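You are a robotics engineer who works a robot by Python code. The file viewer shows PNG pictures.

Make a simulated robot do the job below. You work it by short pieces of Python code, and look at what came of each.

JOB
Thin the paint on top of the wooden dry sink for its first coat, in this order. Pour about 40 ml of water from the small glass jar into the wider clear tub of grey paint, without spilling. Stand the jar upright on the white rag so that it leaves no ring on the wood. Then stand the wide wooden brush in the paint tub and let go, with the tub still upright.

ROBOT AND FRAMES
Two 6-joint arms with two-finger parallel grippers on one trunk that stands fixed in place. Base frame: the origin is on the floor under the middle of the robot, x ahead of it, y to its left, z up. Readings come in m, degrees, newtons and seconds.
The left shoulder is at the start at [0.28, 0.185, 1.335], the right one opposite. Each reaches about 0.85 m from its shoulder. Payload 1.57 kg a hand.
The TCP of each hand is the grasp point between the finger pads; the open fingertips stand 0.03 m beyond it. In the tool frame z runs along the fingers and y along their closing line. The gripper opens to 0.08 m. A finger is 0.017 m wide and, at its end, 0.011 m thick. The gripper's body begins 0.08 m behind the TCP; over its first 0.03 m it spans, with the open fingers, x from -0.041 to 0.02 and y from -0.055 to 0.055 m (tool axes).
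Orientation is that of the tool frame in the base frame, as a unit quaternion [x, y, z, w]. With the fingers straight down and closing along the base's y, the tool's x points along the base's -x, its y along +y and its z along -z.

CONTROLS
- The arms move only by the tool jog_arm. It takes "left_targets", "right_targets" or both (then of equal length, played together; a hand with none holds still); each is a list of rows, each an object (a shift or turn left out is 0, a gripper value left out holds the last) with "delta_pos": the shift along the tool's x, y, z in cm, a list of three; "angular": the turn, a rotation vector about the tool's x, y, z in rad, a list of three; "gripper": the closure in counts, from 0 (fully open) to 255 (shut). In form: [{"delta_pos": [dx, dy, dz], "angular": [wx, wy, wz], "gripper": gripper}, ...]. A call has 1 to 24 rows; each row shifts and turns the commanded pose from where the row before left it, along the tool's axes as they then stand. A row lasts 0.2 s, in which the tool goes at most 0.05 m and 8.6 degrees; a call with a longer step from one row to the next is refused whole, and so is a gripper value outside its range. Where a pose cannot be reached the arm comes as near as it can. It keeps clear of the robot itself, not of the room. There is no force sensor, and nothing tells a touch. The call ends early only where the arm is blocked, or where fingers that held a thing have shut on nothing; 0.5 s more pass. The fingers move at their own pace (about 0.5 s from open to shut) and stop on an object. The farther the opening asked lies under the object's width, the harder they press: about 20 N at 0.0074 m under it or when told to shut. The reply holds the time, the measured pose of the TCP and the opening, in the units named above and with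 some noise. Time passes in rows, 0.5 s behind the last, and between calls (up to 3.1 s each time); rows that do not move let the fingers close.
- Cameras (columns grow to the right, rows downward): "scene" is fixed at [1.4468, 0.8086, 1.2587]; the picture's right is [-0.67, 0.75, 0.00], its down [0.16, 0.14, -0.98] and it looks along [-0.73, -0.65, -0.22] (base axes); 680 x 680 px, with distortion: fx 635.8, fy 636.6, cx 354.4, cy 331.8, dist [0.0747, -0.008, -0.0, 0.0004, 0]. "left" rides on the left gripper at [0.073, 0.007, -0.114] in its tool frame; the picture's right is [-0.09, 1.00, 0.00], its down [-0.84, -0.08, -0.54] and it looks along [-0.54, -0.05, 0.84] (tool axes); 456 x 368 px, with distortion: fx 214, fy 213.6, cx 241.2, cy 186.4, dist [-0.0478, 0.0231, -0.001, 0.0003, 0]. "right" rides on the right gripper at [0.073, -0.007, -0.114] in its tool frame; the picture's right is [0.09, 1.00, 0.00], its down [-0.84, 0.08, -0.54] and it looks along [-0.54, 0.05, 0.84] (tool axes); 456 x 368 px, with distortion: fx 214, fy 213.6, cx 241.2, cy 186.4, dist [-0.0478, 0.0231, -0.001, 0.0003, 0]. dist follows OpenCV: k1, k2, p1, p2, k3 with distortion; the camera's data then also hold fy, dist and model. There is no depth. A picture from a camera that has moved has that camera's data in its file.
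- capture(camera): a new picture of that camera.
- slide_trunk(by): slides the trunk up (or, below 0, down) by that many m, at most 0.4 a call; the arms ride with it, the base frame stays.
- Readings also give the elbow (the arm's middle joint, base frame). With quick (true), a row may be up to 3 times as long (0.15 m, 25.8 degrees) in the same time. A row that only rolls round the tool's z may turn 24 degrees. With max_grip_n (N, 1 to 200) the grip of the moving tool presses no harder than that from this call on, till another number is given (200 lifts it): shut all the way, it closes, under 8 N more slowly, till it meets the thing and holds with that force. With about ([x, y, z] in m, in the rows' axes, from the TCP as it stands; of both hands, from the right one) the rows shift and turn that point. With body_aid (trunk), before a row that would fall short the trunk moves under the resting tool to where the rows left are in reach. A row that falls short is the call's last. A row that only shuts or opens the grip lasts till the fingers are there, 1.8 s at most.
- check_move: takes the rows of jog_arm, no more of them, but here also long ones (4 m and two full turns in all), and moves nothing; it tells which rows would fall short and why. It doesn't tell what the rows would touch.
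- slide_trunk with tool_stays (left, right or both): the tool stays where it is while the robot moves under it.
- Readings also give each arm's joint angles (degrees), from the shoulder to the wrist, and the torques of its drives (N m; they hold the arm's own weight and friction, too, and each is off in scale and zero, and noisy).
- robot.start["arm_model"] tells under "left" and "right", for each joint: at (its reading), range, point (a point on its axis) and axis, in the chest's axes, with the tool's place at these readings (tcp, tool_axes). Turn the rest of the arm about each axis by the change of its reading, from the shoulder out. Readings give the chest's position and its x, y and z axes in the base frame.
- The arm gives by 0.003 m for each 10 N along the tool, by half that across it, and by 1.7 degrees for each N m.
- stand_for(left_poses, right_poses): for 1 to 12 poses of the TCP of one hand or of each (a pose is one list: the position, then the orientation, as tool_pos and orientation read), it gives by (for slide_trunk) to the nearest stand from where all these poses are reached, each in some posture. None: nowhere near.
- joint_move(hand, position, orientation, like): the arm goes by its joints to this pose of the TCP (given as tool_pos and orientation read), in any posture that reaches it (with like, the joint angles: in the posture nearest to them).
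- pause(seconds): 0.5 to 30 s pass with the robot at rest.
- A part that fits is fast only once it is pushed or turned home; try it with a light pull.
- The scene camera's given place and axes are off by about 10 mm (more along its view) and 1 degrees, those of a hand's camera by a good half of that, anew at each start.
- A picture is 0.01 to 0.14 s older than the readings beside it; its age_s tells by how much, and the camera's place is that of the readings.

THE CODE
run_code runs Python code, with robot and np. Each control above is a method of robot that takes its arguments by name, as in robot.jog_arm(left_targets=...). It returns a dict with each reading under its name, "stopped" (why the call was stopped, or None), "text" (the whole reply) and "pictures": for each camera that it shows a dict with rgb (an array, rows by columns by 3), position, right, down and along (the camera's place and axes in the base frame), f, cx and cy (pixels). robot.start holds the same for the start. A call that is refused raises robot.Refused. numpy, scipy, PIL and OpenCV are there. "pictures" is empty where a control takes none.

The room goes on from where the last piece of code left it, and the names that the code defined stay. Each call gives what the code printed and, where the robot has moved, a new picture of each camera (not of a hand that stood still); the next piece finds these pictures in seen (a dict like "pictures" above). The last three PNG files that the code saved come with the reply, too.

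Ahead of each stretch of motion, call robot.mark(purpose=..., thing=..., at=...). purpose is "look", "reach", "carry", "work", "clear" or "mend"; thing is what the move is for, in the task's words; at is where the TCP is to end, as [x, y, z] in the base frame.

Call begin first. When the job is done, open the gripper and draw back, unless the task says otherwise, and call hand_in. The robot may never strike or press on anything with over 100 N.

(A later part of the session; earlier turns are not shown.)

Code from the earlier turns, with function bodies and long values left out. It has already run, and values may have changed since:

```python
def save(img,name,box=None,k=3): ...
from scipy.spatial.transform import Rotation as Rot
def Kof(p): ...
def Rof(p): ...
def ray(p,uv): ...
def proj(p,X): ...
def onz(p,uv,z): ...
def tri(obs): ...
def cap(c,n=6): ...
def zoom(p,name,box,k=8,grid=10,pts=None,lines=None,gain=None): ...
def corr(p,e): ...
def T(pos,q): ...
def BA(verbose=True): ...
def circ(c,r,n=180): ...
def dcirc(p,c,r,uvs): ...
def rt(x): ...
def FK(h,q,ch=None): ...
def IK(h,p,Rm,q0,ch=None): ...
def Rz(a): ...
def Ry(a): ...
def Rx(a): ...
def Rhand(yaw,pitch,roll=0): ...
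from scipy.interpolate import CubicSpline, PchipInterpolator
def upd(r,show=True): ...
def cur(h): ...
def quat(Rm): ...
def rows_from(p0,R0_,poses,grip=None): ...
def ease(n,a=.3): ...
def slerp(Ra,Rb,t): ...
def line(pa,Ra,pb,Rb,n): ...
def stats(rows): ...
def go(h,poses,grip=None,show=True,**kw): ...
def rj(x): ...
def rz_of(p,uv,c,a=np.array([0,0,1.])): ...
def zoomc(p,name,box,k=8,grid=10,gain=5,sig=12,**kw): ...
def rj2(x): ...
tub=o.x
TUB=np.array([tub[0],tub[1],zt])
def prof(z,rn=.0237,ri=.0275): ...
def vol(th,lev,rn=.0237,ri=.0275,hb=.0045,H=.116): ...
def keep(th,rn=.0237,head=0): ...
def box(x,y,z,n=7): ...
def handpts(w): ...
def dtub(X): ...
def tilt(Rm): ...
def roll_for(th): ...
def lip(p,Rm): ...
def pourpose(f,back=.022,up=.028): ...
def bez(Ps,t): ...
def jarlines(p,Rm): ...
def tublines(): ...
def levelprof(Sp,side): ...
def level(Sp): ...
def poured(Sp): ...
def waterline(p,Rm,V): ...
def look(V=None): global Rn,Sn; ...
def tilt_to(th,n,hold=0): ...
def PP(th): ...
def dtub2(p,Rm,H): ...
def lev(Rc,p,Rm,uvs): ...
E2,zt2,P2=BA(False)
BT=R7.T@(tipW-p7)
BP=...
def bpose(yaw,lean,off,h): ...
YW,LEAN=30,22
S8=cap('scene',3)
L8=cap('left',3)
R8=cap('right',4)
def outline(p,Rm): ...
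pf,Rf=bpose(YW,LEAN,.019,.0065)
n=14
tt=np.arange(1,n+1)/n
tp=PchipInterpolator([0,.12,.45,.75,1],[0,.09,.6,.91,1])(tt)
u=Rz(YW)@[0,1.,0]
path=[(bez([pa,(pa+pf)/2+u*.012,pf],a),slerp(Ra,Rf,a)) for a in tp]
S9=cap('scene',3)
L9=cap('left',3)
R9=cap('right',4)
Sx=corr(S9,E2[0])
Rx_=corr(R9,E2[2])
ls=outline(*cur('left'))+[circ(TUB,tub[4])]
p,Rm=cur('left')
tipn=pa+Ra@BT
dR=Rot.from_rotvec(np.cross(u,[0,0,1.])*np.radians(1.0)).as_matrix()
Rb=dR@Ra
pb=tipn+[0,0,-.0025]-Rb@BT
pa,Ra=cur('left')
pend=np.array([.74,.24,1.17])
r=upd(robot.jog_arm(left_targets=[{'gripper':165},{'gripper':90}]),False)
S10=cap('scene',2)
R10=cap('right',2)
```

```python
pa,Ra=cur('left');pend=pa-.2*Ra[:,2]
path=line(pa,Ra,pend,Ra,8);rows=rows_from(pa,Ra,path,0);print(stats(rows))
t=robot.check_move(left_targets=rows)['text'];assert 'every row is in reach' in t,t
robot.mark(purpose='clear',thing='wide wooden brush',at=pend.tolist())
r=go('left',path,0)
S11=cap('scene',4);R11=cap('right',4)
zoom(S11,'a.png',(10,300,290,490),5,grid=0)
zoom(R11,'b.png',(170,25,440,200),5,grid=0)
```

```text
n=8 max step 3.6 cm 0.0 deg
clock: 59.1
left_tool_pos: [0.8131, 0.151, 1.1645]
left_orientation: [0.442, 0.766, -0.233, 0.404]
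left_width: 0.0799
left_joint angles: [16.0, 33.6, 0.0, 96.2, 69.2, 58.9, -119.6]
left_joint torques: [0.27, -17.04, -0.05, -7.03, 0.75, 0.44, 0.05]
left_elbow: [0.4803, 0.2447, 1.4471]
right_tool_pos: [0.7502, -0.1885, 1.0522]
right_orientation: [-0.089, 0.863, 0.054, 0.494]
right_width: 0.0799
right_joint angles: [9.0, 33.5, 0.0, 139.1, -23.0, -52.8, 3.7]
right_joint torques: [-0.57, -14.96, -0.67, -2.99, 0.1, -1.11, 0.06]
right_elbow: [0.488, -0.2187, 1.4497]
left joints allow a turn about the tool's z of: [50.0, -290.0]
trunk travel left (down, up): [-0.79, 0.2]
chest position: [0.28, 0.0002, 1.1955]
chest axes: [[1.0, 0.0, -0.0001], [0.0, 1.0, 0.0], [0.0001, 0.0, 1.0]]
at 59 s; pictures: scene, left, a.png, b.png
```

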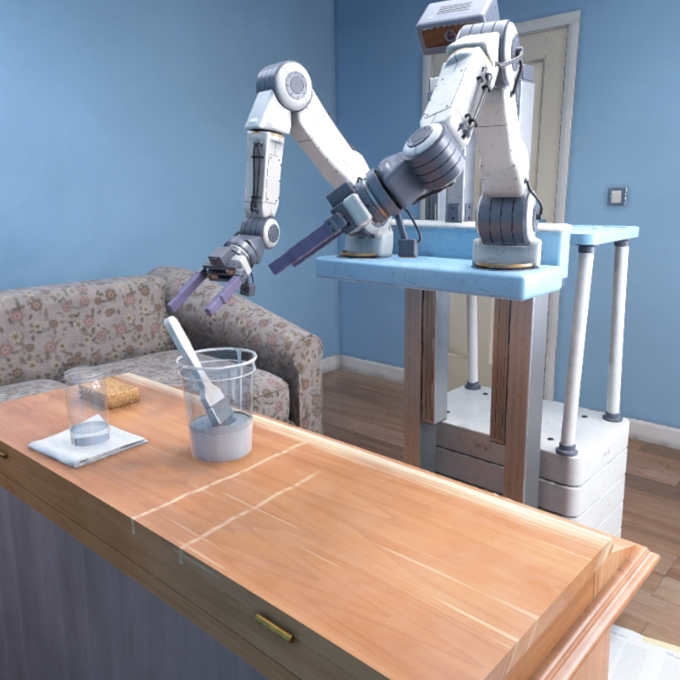

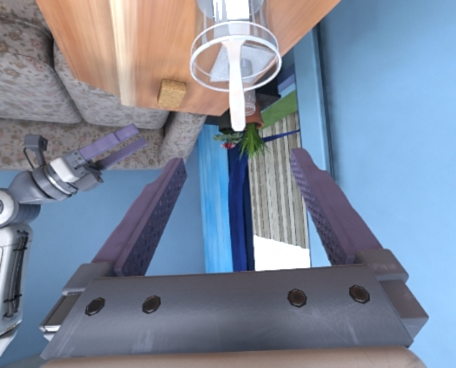

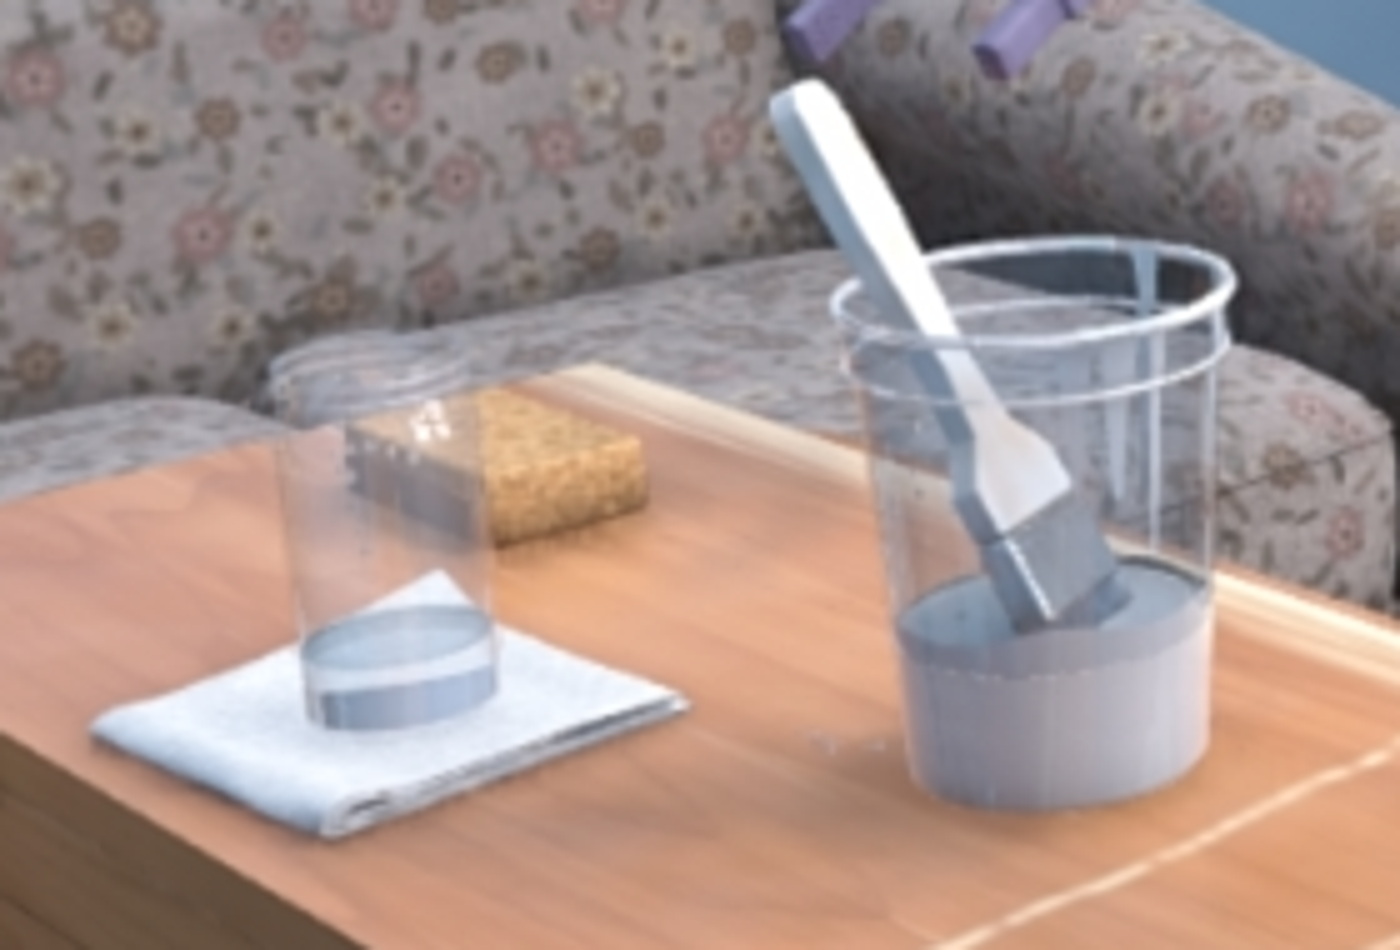

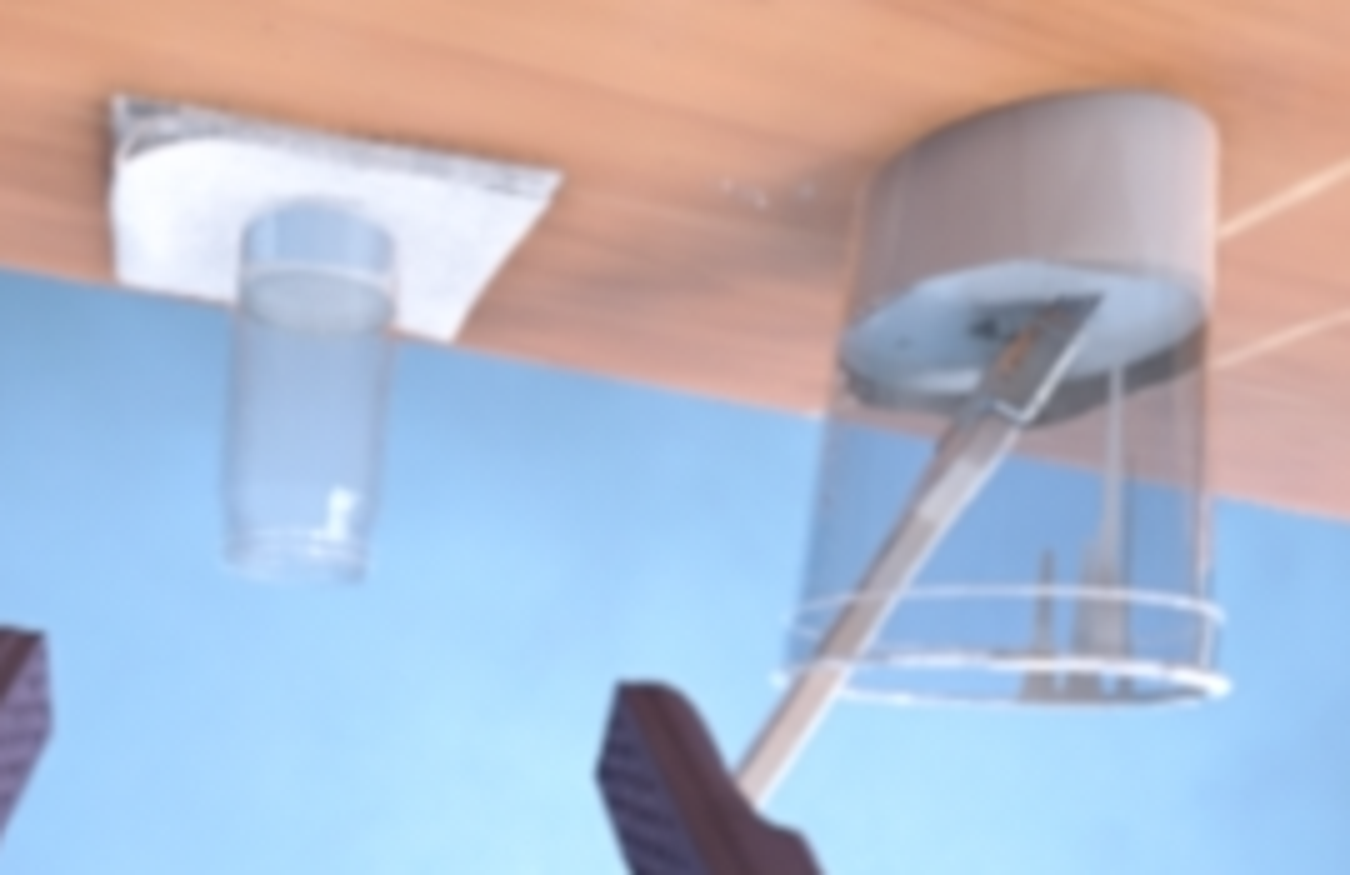

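Request:
hand_in()

```text
Handed in.
```

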